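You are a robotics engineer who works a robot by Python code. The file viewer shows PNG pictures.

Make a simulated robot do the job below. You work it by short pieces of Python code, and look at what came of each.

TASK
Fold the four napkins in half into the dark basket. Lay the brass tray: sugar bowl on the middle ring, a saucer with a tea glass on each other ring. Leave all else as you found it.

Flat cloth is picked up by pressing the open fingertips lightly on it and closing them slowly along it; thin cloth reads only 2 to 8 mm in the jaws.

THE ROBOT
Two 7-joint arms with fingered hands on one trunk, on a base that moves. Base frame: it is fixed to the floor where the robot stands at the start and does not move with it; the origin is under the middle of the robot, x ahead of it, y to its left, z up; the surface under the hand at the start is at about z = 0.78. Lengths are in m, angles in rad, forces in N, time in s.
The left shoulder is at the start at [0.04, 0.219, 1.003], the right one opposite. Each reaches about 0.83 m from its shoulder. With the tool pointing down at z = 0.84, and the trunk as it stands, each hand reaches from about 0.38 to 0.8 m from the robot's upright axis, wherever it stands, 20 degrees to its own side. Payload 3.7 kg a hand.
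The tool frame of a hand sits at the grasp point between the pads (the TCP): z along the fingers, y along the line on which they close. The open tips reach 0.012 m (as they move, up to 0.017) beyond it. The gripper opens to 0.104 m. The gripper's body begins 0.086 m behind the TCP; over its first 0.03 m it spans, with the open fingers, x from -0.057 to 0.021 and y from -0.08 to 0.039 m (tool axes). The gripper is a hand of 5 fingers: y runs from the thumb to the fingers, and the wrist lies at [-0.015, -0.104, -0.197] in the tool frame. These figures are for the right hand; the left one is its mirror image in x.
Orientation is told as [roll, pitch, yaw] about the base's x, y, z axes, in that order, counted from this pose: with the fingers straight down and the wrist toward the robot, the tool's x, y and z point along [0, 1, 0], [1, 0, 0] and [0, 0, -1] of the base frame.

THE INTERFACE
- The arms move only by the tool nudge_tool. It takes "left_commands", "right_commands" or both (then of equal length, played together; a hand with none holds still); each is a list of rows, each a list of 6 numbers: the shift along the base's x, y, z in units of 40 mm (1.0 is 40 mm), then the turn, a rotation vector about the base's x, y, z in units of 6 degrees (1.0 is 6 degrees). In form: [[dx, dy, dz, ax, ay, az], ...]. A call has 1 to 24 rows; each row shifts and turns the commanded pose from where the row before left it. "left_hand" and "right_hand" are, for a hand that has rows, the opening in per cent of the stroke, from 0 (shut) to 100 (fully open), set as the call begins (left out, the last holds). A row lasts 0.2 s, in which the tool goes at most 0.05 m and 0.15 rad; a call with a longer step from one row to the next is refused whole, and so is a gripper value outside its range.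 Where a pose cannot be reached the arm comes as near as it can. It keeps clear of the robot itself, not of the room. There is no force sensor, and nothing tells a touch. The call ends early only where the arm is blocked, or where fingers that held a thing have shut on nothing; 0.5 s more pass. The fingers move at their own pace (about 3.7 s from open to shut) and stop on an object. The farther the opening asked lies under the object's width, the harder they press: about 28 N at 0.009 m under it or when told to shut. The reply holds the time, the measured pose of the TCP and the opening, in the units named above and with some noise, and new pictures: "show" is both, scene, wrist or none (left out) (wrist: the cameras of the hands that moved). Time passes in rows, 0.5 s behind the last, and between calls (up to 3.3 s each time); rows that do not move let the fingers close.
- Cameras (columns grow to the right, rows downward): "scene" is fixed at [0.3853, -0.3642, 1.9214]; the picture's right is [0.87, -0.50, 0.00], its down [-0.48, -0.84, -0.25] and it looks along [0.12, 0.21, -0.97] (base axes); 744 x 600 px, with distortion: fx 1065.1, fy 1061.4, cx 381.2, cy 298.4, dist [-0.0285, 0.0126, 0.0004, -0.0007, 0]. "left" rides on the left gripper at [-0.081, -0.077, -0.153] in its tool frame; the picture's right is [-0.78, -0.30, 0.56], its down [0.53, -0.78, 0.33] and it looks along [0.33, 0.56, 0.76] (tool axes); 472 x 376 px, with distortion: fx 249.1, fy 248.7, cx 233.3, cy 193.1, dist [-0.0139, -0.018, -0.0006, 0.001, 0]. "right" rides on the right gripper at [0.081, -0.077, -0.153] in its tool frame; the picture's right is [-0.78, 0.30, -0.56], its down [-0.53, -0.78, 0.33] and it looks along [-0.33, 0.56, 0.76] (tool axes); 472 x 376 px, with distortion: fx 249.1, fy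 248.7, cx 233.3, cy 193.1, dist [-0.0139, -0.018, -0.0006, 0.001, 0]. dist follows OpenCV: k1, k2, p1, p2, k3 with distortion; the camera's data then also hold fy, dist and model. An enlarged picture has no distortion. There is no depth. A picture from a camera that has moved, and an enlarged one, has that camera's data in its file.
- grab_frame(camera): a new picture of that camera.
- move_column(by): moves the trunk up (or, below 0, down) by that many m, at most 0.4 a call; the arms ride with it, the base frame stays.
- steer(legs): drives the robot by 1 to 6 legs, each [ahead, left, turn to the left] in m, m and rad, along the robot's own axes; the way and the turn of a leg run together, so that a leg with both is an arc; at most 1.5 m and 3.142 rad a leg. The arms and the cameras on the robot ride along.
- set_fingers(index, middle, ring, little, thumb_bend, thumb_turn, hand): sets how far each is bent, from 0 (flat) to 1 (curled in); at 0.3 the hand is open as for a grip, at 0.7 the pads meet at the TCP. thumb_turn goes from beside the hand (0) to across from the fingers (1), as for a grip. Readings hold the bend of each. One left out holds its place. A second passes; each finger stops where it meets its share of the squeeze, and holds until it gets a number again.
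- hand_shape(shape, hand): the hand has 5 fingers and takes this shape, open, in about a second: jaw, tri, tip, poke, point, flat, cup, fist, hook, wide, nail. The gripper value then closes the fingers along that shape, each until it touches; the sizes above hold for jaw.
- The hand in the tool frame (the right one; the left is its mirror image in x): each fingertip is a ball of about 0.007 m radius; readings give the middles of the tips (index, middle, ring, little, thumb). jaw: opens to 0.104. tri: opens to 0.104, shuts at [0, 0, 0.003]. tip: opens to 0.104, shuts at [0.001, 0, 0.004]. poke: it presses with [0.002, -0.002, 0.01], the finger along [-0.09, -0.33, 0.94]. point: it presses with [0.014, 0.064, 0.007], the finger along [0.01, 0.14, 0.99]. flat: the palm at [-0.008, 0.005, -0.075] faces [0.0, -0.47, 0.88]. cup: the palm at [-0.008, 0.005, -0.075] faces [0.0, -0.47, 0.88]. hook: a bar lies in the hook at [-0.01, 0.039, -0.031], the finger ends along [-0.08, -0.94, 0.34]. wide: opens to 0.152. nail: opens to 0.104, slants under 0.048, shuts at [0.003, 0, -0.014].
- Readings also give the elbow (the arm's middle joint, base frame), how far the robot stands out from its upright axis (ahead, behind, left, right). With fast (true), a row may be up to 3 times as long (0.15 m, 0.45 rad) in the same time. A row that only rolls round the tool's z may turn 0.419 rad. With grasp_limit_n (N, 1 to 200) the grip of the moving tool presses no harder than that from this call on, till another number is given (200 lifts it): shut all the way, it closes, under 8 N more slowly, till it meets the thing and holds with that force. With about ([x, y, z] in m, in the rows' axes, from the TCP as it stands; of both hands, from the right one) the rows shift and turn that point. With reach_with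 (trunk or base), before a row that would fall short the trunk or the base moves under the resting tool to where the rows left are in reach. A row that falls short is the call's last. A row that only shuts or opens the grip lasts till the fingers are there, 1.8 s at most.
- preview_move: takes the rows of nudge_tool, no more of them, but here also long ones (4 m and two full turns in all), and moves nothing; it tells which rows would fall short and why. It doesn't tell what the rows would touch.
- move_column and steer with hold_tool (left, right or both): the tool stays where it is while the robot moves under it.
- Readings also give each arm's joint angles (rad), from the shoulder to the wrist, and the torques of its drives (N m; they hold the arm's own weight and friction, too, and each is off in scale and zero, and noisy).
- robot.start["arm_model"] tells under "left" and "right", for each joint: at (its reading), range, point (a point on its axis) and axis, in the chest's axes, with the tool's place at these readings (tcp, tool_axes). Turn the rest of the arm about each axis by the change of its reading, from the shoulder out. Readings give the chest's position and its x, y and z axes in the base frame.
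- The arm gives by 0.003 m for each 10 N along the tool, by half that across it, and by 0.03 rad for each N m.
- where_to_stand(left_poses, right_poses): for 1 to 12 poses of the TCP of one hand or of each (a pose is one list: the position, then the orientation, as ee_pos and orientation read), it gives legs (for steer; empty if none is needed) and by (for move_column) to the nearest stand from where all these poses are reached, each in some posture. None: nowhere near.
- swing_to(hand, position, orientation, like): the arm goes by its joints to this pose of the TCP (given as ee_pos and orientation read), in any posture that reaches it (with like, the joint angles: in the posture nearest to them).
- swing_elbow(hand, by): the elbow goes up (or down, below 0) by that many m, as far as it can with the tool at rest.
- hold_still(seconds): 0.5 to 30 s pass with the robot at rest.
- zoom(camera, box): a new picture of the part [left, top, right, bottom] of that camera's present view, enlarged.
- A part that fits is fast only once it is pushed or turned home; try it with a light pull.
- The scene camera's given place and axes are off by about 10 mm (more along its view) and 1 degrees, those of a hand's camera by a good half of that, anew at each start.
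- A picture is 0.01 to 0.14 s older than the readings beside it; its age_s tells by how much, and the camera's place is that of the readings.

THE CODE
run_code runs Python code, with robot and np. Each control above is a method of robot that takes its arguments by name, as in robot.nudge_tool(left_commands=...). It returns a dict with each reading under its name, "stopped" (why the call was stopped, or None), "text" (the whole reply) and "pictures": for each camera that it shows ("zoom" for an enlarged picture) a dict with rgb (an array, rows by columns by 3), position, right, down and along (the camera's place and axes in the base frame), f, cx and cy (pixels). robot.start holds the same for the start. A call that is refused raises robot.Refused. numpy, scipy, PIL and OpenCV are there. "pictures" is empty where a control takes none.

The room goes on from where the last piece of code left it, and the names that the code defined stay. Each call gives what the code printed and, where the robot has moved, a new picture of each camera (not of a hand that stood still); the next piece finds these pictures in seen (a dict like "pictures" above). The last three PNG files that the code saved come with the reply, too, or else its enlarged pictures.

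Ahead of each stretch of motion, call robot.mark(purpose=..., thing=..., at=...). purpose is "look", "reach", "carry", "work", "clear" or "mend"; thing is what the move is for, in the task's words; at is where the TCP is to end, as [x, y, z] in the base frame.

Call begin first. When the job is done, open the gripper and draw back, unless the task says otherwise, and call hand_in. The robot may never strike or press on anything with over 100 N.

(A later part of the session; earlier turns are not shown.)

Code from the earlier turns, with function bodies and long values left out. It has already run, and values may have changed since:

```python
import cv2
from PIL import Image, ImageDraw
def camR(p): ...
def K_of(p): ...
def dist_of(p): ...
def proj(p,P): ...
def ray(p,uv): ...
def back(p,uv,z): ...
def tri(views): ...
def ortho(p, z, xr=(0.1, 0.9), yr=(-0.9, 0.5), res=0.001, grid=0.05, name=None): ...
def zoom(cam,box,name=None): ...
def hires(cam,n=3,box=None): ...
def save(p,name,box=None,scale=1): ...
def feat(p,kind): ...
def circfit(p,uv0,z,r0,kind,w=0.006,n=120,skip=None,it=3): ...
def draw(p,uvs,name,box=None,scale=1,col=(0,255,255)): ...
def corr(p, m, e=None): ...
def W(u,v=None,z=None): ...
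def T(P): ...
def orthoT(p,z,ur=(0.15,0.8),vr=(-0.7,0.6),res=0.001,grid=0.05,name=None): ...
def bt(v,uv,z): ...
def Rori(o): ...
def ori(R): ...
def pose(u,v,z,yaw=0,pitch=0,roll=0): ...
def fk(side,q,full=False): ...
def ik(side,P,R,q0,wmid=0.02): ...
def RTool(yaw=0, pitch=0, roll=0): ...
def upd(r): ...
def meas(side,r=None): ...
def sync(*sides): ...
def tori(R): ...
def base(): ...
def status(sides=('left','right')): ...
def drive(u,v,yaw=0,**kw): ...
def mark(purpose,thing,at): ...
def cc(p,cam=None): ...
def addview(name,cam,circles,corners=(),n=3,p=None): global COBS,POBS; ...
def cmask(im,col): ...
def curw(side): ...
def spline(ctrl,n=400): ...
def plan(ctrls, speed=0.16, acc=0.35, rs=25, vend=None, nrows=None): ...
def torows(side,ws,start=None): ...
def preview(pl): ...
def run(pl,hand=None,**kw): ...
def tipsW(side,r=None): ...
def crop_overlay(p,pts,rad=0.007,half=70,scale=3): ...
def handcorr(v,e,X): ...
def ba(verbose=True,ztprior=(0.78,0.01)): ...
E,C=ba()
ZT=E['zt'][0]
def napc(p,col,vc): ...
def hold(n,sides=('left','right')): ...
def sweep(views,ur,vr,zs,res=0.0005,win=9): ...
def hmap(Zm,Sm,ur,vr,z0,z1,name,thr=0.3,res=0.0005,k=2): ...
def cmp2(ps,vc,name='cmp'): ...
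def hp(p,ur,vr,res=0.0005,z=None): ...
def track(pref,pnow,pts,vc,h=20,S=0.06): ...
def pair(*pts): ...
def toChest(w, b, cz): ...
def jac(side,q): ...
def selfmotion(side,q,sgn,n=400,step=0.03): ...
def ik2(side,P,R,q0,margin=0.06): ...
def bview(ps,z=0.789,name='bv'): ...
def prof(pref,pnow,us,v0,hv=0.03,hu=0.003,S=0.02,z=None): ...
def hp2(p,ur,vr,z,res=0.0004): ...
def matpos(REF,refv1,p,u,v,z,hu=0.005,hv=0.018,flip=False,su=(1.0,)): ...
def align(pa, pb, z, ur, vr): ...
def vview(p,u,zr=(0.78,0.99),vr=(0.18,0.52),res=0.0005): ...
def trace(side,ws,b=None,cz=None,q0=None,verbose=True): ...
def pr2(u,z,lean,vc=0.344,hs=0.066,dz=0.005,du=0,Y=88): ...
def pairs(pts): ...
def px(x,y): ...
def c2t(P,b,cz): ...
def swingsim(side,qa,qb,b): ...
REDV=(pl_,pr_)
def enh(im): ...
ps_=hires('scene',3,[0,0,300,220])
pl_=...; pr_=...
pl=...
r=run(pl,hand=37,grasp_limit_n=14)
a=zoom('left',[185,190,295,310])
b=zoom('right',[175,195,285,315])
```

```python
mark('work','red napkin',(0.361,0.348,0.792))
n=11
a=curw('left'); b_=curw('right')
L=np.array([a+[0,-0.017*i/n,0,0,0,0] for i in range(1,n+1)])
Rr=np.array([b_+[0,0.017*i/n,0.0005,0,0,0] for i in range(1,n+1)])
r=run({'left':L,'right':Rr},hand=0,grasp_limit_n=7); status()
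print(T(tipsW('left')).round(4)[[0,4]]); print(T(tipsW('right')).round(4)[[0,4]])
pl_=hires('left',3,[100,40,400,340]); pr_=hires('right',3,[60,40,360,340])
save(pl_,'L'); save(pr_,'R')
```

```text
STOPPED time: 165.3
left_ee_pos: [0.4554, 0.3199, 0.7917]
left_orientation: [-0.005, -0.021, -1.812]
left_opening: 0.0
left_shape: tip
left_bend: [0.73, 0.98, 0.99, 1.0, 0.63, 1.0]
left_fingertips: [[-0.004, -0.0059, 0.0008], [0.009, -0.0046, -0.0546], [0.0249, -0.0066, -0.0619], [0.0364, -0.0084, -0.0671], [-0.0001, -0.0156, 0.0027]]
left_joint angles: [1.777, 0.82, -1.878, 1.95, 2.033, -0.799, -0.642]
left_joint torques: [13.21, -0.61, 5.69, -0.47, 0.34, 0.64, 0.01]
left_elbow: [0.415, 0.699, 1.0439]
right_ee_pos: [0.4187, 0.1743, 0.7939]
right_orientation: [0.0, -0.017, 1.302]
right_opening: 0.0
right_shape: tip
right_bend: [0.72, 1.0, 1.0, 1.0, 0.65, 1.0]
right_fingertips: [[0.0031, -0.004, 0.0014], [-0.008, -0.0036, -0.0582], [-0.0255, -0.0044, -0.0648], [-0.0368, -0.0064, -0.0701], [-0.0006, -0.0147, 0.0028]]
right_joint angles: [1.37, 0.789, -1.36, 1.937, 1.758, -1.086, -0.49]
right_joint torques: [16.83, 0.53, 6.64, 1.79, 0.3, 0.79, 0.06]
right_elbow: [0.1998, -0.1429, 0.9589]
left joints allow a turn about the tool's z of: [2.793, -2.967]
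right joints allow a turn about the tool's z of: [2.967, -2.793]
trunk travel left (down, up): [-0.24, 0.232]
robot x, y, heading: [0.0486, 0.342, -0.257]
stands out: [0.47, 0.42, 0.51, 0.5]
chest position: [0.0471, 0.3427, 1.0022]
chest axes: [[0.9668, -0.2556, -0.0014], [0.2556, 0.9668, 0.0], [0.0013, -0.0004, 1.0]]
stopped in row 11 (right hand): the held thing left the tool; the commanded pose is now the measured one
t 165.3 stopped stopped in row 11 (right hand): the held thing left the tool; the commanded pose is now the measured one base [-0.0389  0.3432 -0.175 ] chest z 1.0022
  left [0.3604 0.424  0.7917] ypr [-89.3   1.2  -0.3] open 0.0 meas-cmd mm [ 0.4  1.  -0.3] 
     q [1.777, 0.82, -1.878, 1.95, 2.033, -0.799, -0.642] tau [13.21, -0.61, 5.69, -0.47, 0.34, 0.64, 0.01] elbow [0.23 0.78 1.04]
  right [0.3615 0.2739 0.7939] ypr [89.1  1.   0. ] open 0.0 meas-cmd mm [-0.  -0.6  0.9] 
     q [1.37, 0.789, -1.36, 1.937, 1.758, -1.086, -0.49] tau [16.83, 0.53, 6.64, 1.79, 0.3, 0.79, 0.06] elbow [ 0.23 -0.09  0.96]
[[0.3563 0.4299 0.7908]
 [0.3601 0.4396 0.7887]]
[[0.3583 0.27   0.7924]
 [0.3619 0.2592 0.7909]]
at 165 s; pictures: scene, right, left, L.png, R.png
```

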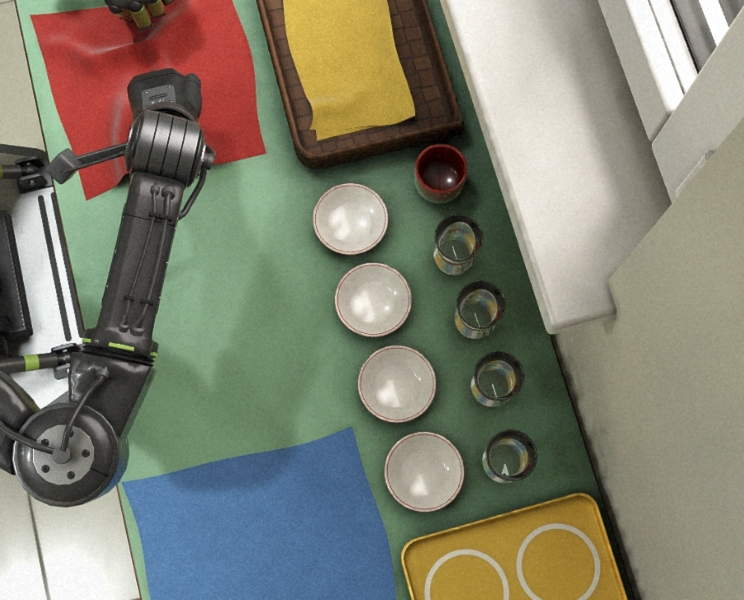

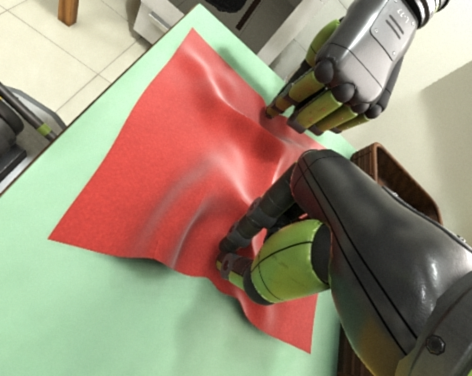

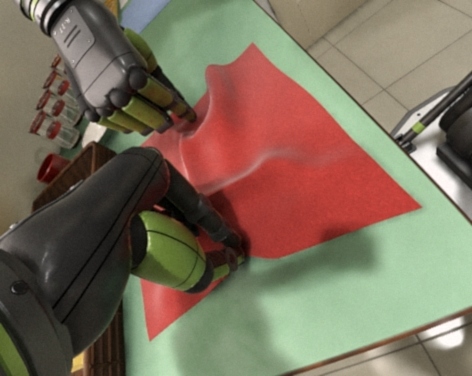

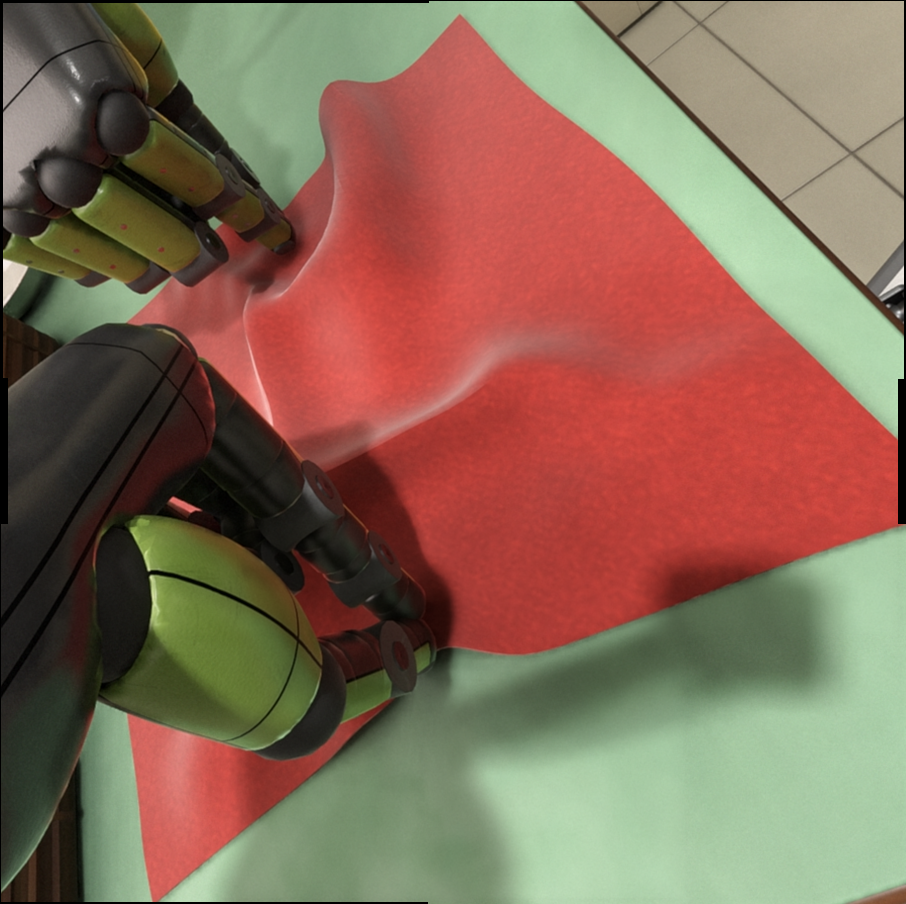

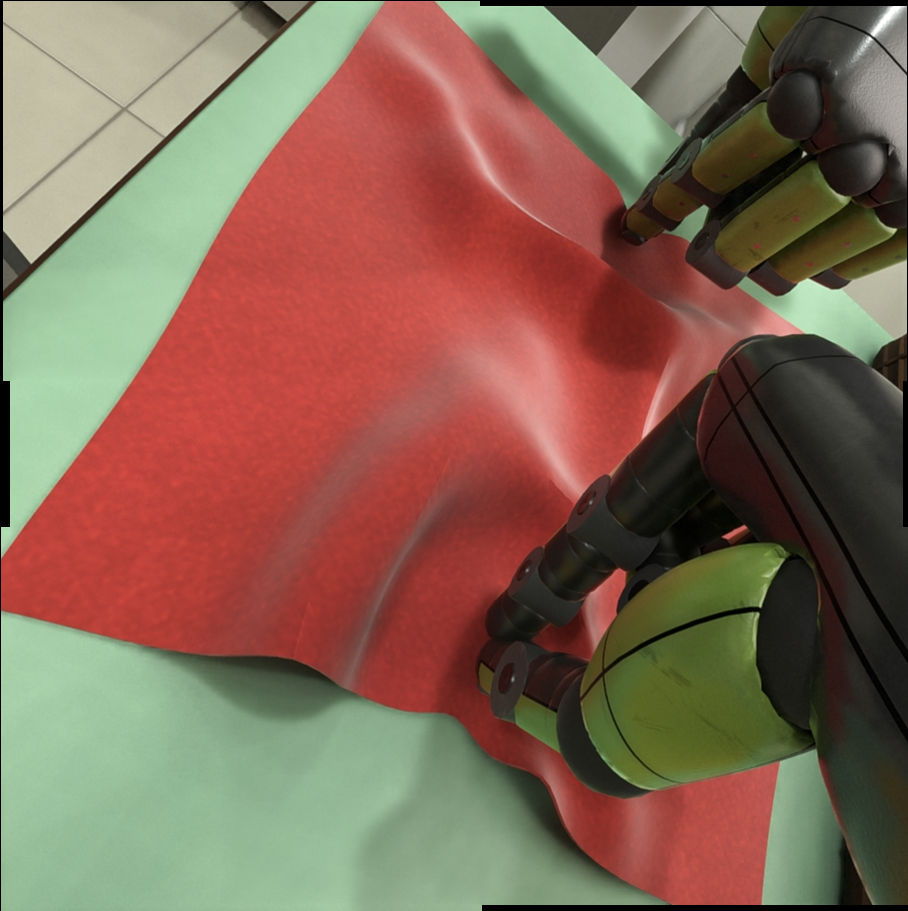

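```python
sync()
pl_=hires('left',3); pr_=hires('right',3); ps_=hires('scene',3,[0,0,300,220])
Image.fromarray(np.hstack([orthoT(cc(p),ZT,ur=(0.22,0.50),vr=(0.348-0.14,0.348+0.14),res=0.0005,grid=0.02) for p in (pl_,pr_,ps_)])).save('cmp.png')
for ref,now,vs in ((REDV[0],pl_,np.arange(0.45,0.30,-0.012)),(REDV[1],pr_,np.arange(0.25,0.40,0.012))):
    o=track(cc(ref),cc(now),[(0.335,v) for v in vs],0.348,h=12,S=0.02)
    print(np.c_[o[:,1],o[:,3],(o[:,0]-o[:,2])*1000,(o[:,1]-o[:,3])*1000,o[:,4]].round(3))
```

```text
[[  0.45    0.466 -19.5   -16.5     0.453]
 [  0.438   0.433  -3.5     5.      0.335]
 [  0.426   0.442   4.    -15.5     0.514]
 [  0.414   0.428   4.    -14.5     0.74 ]
 [  0.402   0.416   4.5   -14.5     0.507]
 [  0.39    0.407   8.    -17.      0.455]
 [  0.378   0.369  18.5     8.5     0.447]
 [  0.366   0.365   8.      0.5     0.639]
 [  0.354   0.354   9.5    -0.5     0.603]
 [  0.342   0.344  10.5    -2.      0.643]
 [  0.33    0.335  11.5    -5.      0.436]
 [  0.318   0.321   1.     -3.      0.353]
 [  0.306   0.317  13.    -11.      0.5  ]]
[[  0.25    0.254  13.5    -4.      0.34 ]
 [  0.262   0.277   3.5   -15.      0.323]
 [  0.274   0.28   -5.5    -5.5     0.327]
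 [  0.286   0.3   -16.    -14.      0.411]
 [  0.298   0.287  17.5    11.      0.352]
 [  0.31    0.298  11.5    12.      0.379]
 [  0.322   0.331 -15.     -9.      0.387]
 [  0.334   0.35    9.    -16.      0.386]
 [  0.346   0.334  14.     12.5     0.335]
 [  0.358   0.369 -10.    -10.5     0.411]
 [  0.37    0.379 -16.     -8.5     0.452]
 [  0.382   0.389 -18.5    -7.      0.373]
 [  0.394   0.404 -17.5   -10.      0.396]]
at 165 s; pictures: cmp.png
```

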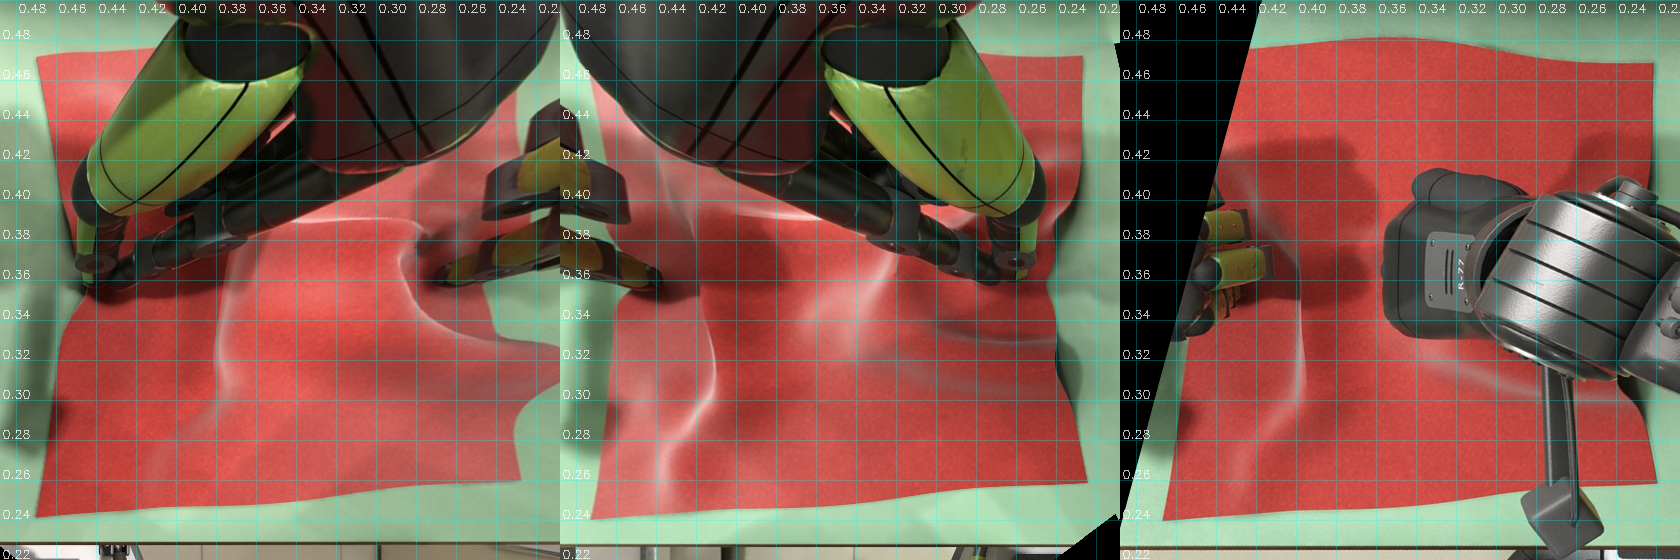

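```python
mark('mend','red napkin',(0.352,0.348,0.812))
a=curw('left'); b_=curw('right')
xs=[0.05,0.25,0.5,0.75,0.95,1]
L=np.array([a+[-0.003*x,0.018*x,-0.0006,0,1,0] for x in xs]); Rr=np.array([b_+[-0.003*x,-0.014*x,-0.0012,0,1,0] for x in xs])
r=run({'left':L,'right':Rr},hand=38); status()
pl=plan({'left':[(0.357,0.442,0.815,-89,2,0),(0.355,0.445,0.83,-70,2,-2),(0.352,0.450,0.83,-15,3,-7),(0.352,0.451,0.82,0,3,-8)],
         'right':[(0.358,0.260,0.817,89,2,0),(0.356,0.255,0.83,70,2,2),(0.353,0.246,0.83,15,3,7),(0.353,0.243,0.82,0,3,8)]},speed=0.08,acc=0.2,rs=38)
r=preview(pl)
if 'every row is in reach' in r['text']:
    r=run(pl); status()
    pl_=hires('left',3); pr_=hires('right',3); ps_=hires('scene',3,[0,0,300,220])
    Image.fromarray(np.hstack([orthoT(cc(p),ZT,ur=(0.22,0.50),vr=(0.348-0.14,0.348+0.14),res=0.0005,grid=0.02) for p in (pl_,pr_,ps_)])).save('cmp.png')
    for ref,now,vs in ((REDV[0],pl_,(0.425,)),(REDV[1],pr_,(0.27,))):
      for v in vs:
        o=track(cc(ref),cc(now),[(u,v) for u in np.arange(0.275,0.45,0.012)],0.348,h=14,S=0.03)
        print(v); print(np.c_[o[:,0],o[:,2],(o[:,0]-o[:,2])*1000,(o[:,1]-o[:,3])*1000,o[:,4]].round(3))
```

```text
t 167.0 stopped None base [-0.0389  0.3432 -0.175 ] chest z 1.0023
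  left [0.3577 0.4421 0.792 ] ypr [-89.2   2.   -0. ] open 0.0378 meas-cmd mm [0.3 0.1 0.9] 
     q [1.761, 0.888, -1.864, 1.969, 2.049, -0.819, -0.696] tau [11.76, -0.3, 4.95, 0.17, 0.31, 0.12, -0.06] elbow [0.21 0.8  1.04]
  right [0.359  0.2602 0.7942] ypr [89.1  1.8 -0.2] open 0.0385 meas-cmd mm [0.6 0.3 1.5] 
     q [1.353, 0.84, -1.342, 1.957, 1.78, -1.082, -0.531] tau [16.28, 0.69, 4.9, 1.34, 0.05, 0.06, 0.12] elbow [ 0.22 -0.1   0.96]
preview rows 15 : every row is in reach
left fingertips at the last pose, as now bent (base frame): [[0.479, 0.341, 0.817], [0.451, 0.364, 0.865], [0.452, 0.382, 0.871], [0.454, 0.393, 0.876], [0.429, 0.354, 0.817]]
right fingertips at the last pose, as now bent (base frame): [[0.429, 0.14, 0.817], [0.393, 0.134, 0.865], [0.385, 0.117, 0.871], [0.381, 0.105, 0.876], [0.379, 0.153, 0.816]]
t 170.6 stopped None base [-0.0389  0.3432 -0.175 ] chest z 1.0021
  left [0.3523 0.4507 0.8202] ypr [ 0.3  2.7 -8. ] open 0.0387 meas-cmd mm [ 0.3 -0.3  0.2] 
     q [1.984, 0.789, -1.983, 2.438, 0.935, -1.251, 1.861] tau [11.32, -1.83, 4.53, -0.94, -0.56, -0.07, -0.03] elbow [0.22 0.77 1.09]
  right [0.3528 0.2428 0.8198] ypr [-0.2  2.7  8.1] open 0.0394 meas-cmd mm [-0.2 -0.2 -0.2] 
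     q [1.445, 0.803, -1.412, 2.424, 0.866, -1.569, 1.616] tau [15.53, -0.06, 5.44, 0.69, -0.71, 0.27, 0.04] elbow [ 0.23 -0.09  0.98]
0.425
[[  0.275   0.273   2.     -5.      0.562]
 [  0.287   0.286   1.5    -4.      0.649]
 [  0.299   0.298   1.5    -2.5     0.582]
 [  0.311   0.31    1.     -1.      0.553]
 [  0.323   0.322   1.      0.      0.546]
 [  0.335   0.335   0.      0.5     0.664]
 [  0.347   0.347   0.      1.      0.581]
 [  0.359   0.359   0.      2.5     0.497]
 [  0.371   0.371   0.5     3.5     0.571]
 [  0.383   0.384  -0.5     3.      0.403]
 [  0.395   0.4    -4.5     1.5     0.462]
 [  0.407   0.428 -20.5     9.5     0.476]
 [  0.419   0.425  -5.5     1.5     0.716]
 [  0.431   0.437  -6.      1.5     0.863]
 [  0.443   0.449  -6.      1.5     0.85 ]]
0.27
[[  0.275   0.273   2.     18.      0.325]
 [  0.287   0.264  23.5    -2.5     0.421]
 [  0.299   0.309 -10.     14.      0.345]
 [  0.311   0.293  18.      0.5     0.49 ]
 [  0.323   0.309  14.     15.      0.308]
 [  0.335   0.328   7.      2.5     0.416]
 [  0.347   0.341   6.5     3.      0.722]
 [  0.359   0.353   6.      3.      0.638]
 [  0.371   0.373  -1.5    -3.5     0.357]
 [  0.383   0.384  -1.     -3.5     0.288]
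 [  0.395   0.402  -6.5     3.      0.785]
 [  0.407   0.414  -7.      2.5     0.808]
 [  0.419   0.427  -7.5     2.5     0.815]
 [  0.431   0.439  -8.      2.      0.847]
 [  0.443   0.451  -8.      1.5     0.841]]
at 171 s; pictures: scene, right, left, cmp.png
```

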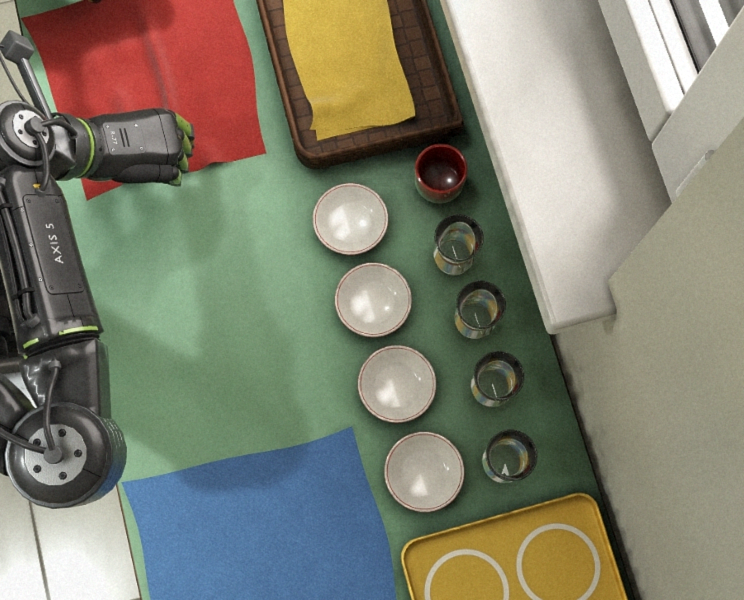

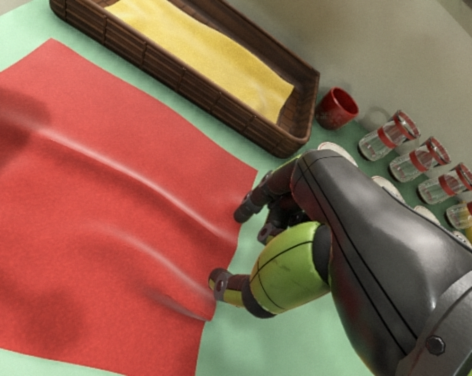

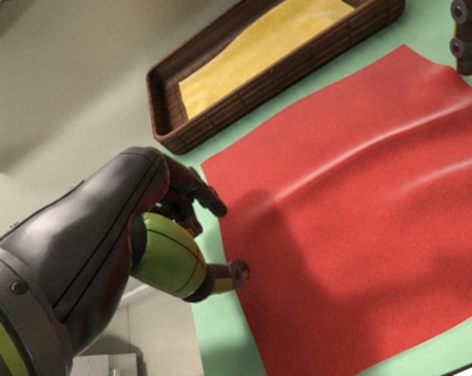

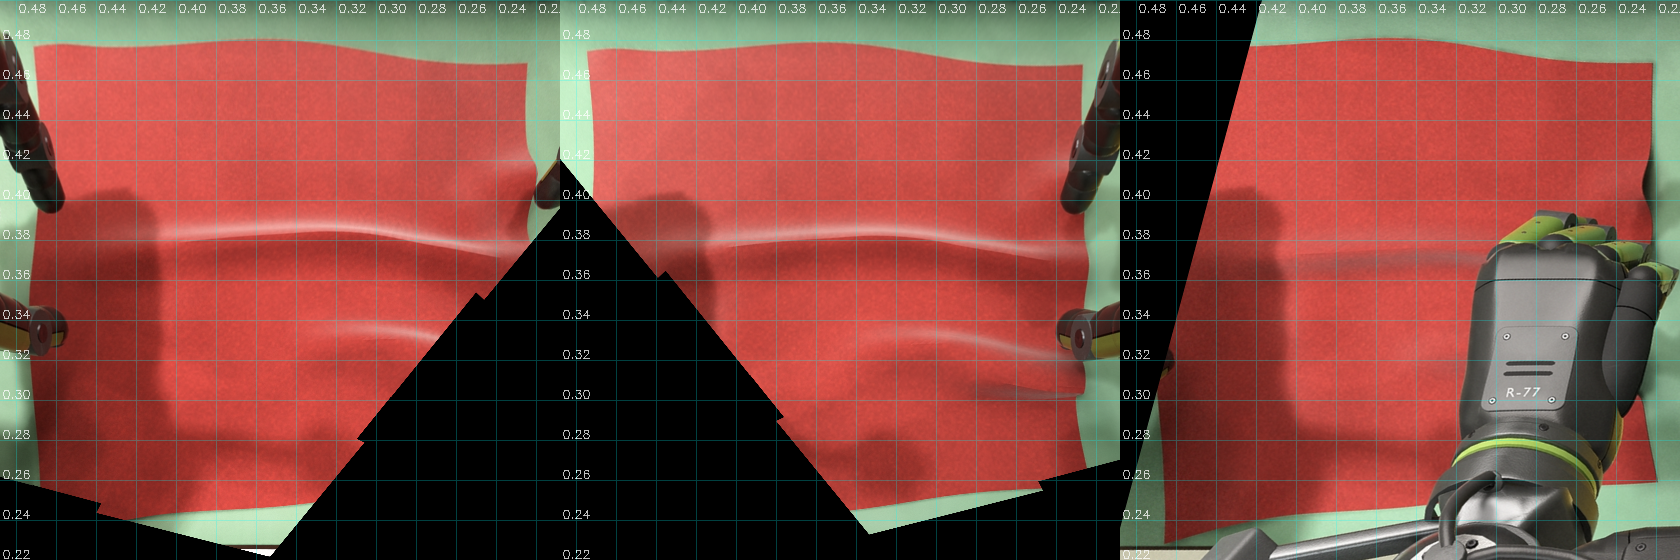

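```python
mark('work','red napkin',(0.395,0.348,0.793))
pl=plan({'left':[(0.366,0.453,0.81,0,2.5,-8),(0.366,0.453,0.7926,0,2.5,-8)],'right':[(0.369,0.2455,0.81,0,2.5,8),(0.369,0.2455,0.7934,0,2.5,8)]},speed=0.035,acc=0.1)
xs=[0,0.05,0.18,0.33,0.48,0.63,0.78,0.92,1]
plx={s:np.vstack([w]+[w[-1]+[0.028*x,0,0,0,0,0] for x in xs]) for s,w in pl.items()}
r=run(plx,hand=64); status()
print(T(tipsW('left')).round(4)[[0,4]]); print(T(tipsW('right')).round(4)[[0,4]])
pl_=hires('left',3); pr_=hires('right',3); ps_=hires('scene',3,[0,0,300,220])
save(pr_,'R')
Image.fromarray(np.hstack([orthoT(cc(p),ZT,ur=(0.22,0.50),vr=(0.348-0.14,0.348+0.14),res=0.0005,grid=0.02) for p in (pl_,pr_,ps_)])).save('cmp.png')
for ref,now,vs in ((REDV[0],pl_,(0.425,)),(REDV[1],pr_,(0.275,))):
  for v in vs:
    o=track(cc(ref),cc(now),[(u,v) for u in np.arange(0.299,0.45,0.012)],0.348,h=14,S=0.045)
    print(v); print(np.c_[o[:,0],o[:,2],(o[:,0]-o[:,2])*1000,(o[:,1]-o[:,3])*1000,o[:,4]].round(3))
```

```text
t 174.3 stopped None base [-0.0389  0.3432 -0.175 ] chest z 1.0022
  left [0.3929 0.452  0.7933] ypr [ 0.1  1.9 -7.8] open 0.0673 meas-cmd mm [-1.1 -1.   0.7] 
     q [1.909, 0.763, -2.025, 2.279, 0.887, -1.147, 1.78] tau [11.46, -1.72, 4.31, -1.25, -0.87, -0.24, 0.04] elbow [0.23 0.77 1.08]
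  right [0.3961 0.2454 0.7949] ypr [-0.1  2.2  8.1] open 0.0675 meas-cmd mm [-0.9 -0.1  1.5] 
     q [1.388, 0.778, -1.438, 2.257, 0.803, -1.456, 1.517] tau [15.58, 0.23, 5.11, 0.61, -1.08, 0.18, 0.0] elbow [ 0.23 -0.09  0.96]
[[0.4327 0.4523 0.791 ]
 [0.3518 0.4511 0.7891]]
[[0.4355 0.2461 0.7925]
 [0.356  0.2458 0.7905]]
0.425
[[  0.299   0.277  22.     -1.5     0.74 ]
 [  0.311   0.29   21.5    -1.      0.781]
 [  0.323   0.302  21.     -0.5     0.741]
 [  0.335   0.314  20.5     0.5     0.686]
 [  0.347   0.328  19.5     1.      0.573]
 [  0.359   0.34   18.5     1.      0.654]
 [  0.371   0.412 -40.5    -7.      0.347]
 [  0.383   0.428 -44.5     7.5     0.611]
 [  0.395   0.386   9.5     2.      0.284]
 [  0.407   0.423 -15.5   -16.      0.37 ]
 [  0.419   0.424  -5.      1.5     0.621]
 [  0.431   0.437  -5.5     1.5     0.536]
 [  0.443   0.425  18.     -1.5     0.289]]
0.275
[[  0.299   0.334 -35.5     1.      0.334]
 [  0.311   0.28   31.      1.      0.74 ]
 [  0.323   0.292  31.      2.      0.564]
 [  0.335   0.304  30.5     2.5     0.565]
 [  0.347   0.318  29.      1.5     0.394]
 [  0.359   0.332  27.      2.      0.573]
 [  0.371   0.369   2.5   -15.      0.395]
 [  0.383   0.34   43.5     4.      0.286]
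 [  0.395   0.375  20.    -13.      0.372]
 [  0.407   0.414  -6.5     2.5     0.8  ]
 [  0.419   0.426  -6.5     2.5     0.811]
 [  0.431   0.438  -7.      2.      0.855]
 [  0.443   0.45   -7.      2.      0.884]]
at 174 s; pictures: scene, right, left, R.png, cmp.png
```

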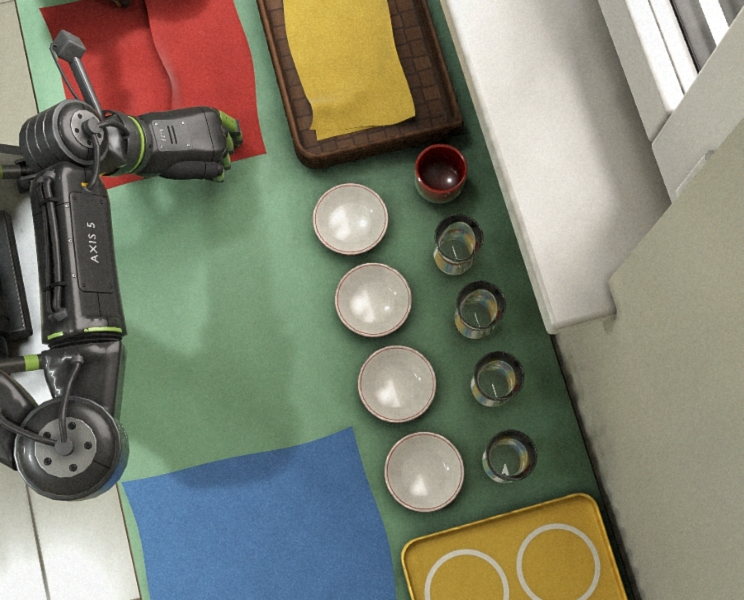

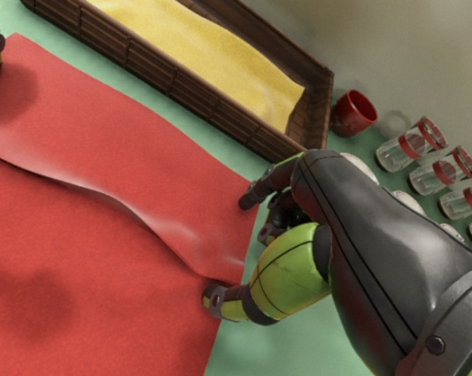

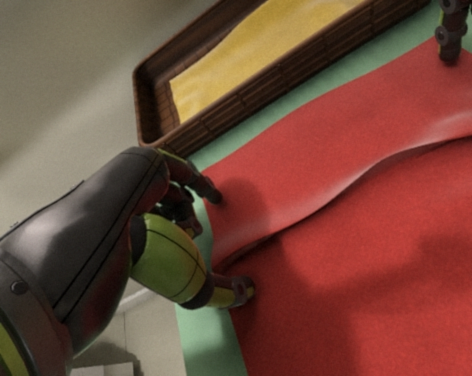

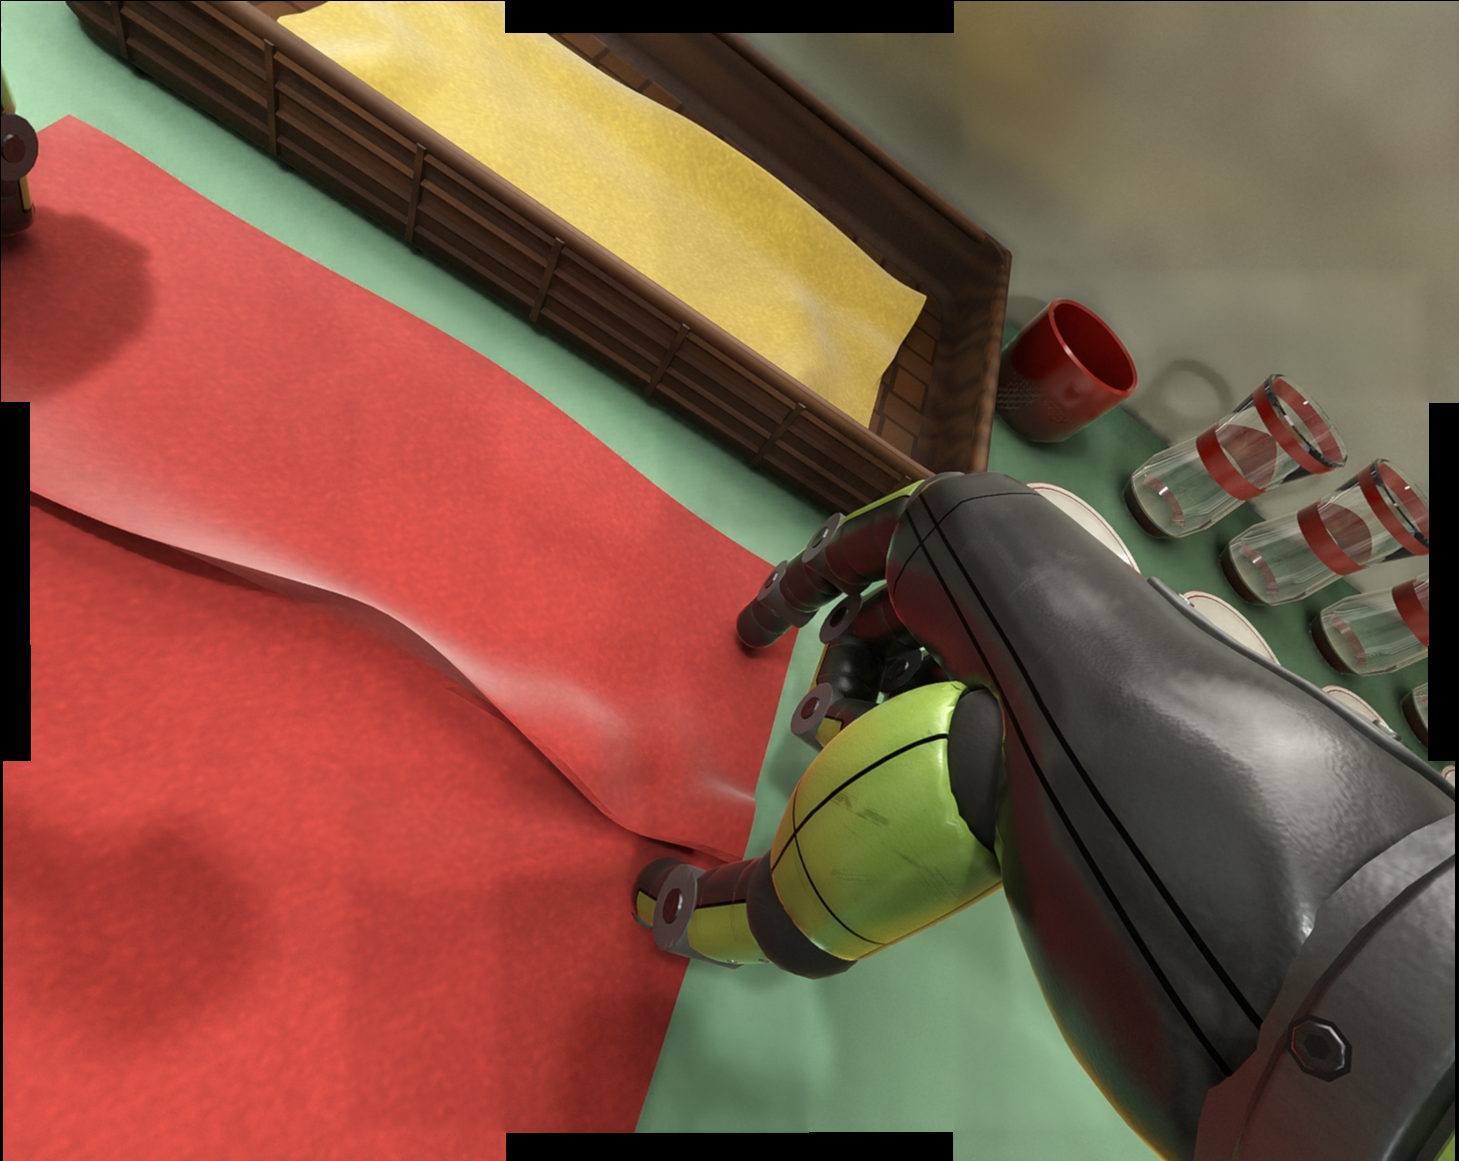

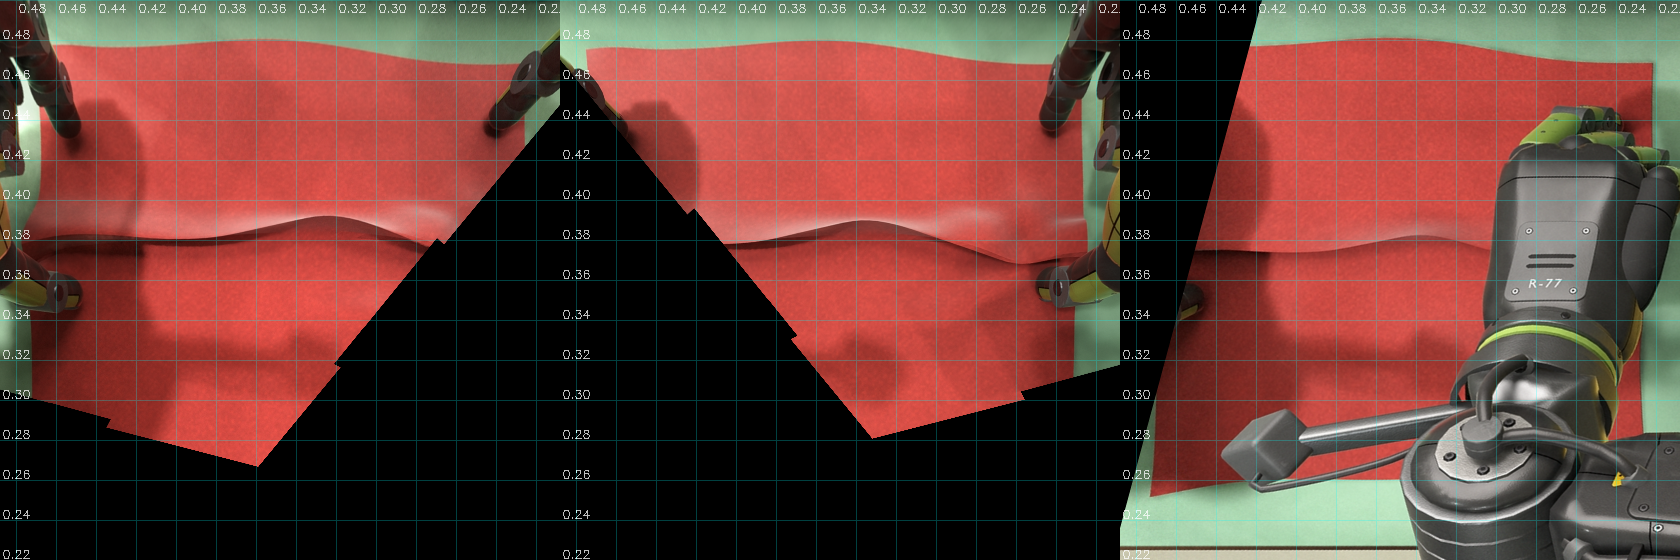

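```python
mark('reach','red napkin',(0.268,0.348,0.792))
pl=plan({'left':[(0.393,0.453,0.82,0,2,-8),(0.37,0.452,0.84,-30,2,-5),(0.29,0.442,0.835,-80,1,0),(0.268,0.438,0.815,-88,1,0)],
         'right':[(0.396,0.2455,0.82,0,2,8),(0.37,0.247,0.84,30,2,5),(0.295,0.254,0.835,80,1,0),(0.274,0.258,0.815,88,1,0)]},speed=0.1,acc=0.2,rs=38)
r=preview(pl)
if 'every row is in reach' in r['text']:
    r=run({s:w[:3] for s,w in pl.items()}) if False else None
    r=run(pl); status()
    pl_=hires('left',3); pr_=hires('right',3); ps_=hires('scene',3,[0,0,300,220])
    Image.fromarray(np.hstack([orthoT(cc(p),ZT,ur=(0.20,0.42),vr=(0.348-0.14,0.348+0.14),res=0.0004,grid=0.02) for p in (pl_,pr_)])).save('cmp.png')
```

```text
preview rows 15 : every row is in reach
left fingertips at the last pose, as now bent (base frame): [[0.361, 0.317, 0.812], [0.379, 0.359, 0.862], [0.395, 0.358, 0.87], [0.406, 0.357, 0.877], [0.378, 0.396, 0.812]]
right fingertips at the last pose, as now bent (base frame): [[0.342, 0.219, 0.812], [0.337, 0.173, 0.862], [0.352, 0.165, 0.87], [0.363, 0.161, 0.877], [0.319, 0.142, 0.811]]
t 177.9 stopped None base [-0.0389  0.3432 -0.175 ] chest z 1.0023
  left [0.2684 0.4374 0.815 ] ypr [-88.1   1.1   0.1] open 0.0675 meas-cmd mm [ 0.4 -0.6  0. ] 
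     q [1.951, 0.988, -1.97, 2.323, 1.895, -0.738, -0.367] tau [10.18, -2.88, 4.71, -0.63, 0.39, 0.56, 0.03] elbow [0.18 0.82 1.07]
  right [0.2744 0.2576 0.8149] ypr [88.1  1.   0. ] open 0.0682 meas-cmd mm [ 0.4 -0.4 -0.1] 
     q [1.412, 0.965, -1.358, 2.29, 1.717, -1.047, -0.262] tau [14.24, 0.28, 5.47, 0.22, 0.08, 0.76, 0.11] elbow [ 0.19 -0.13  0.98]
at 178 s; pictures: scene, right, left, cmp.png
```

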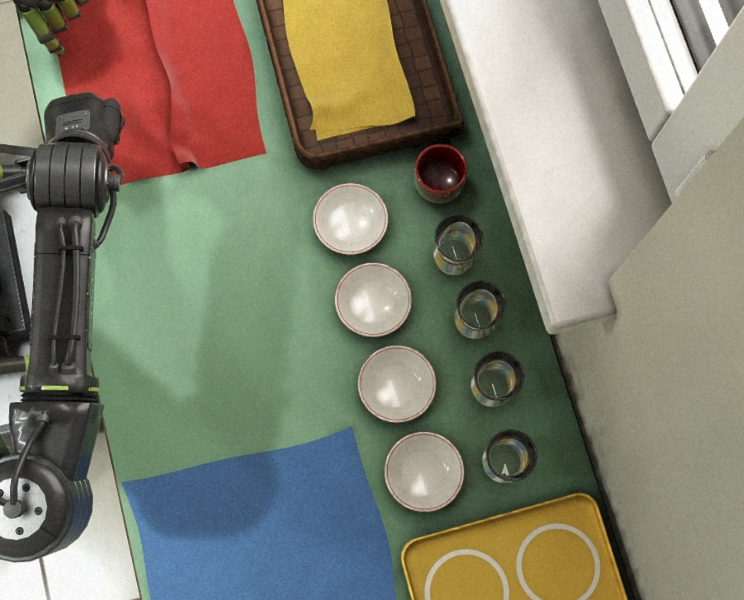

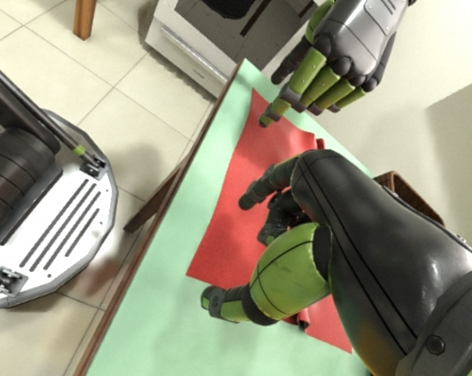

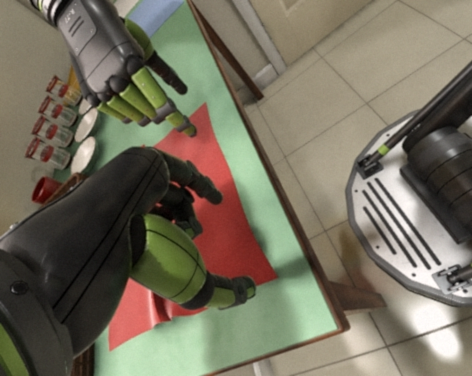

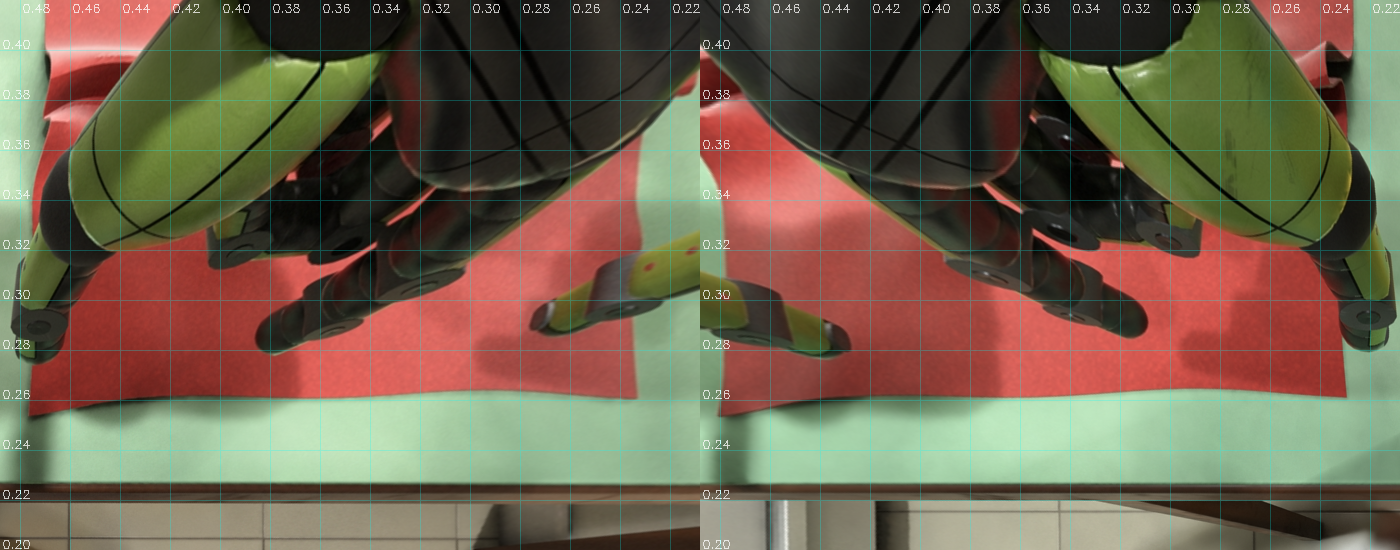

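```python
save(pl_,'L'); save(pr_,'R'); C['l178']=cc(pl_); C['r178']=cc(pr_)
zoom('scene',[110,0,290,180],'zs')
```

```text
at 178 s; pictures: L.png, R.png, zs.png
```

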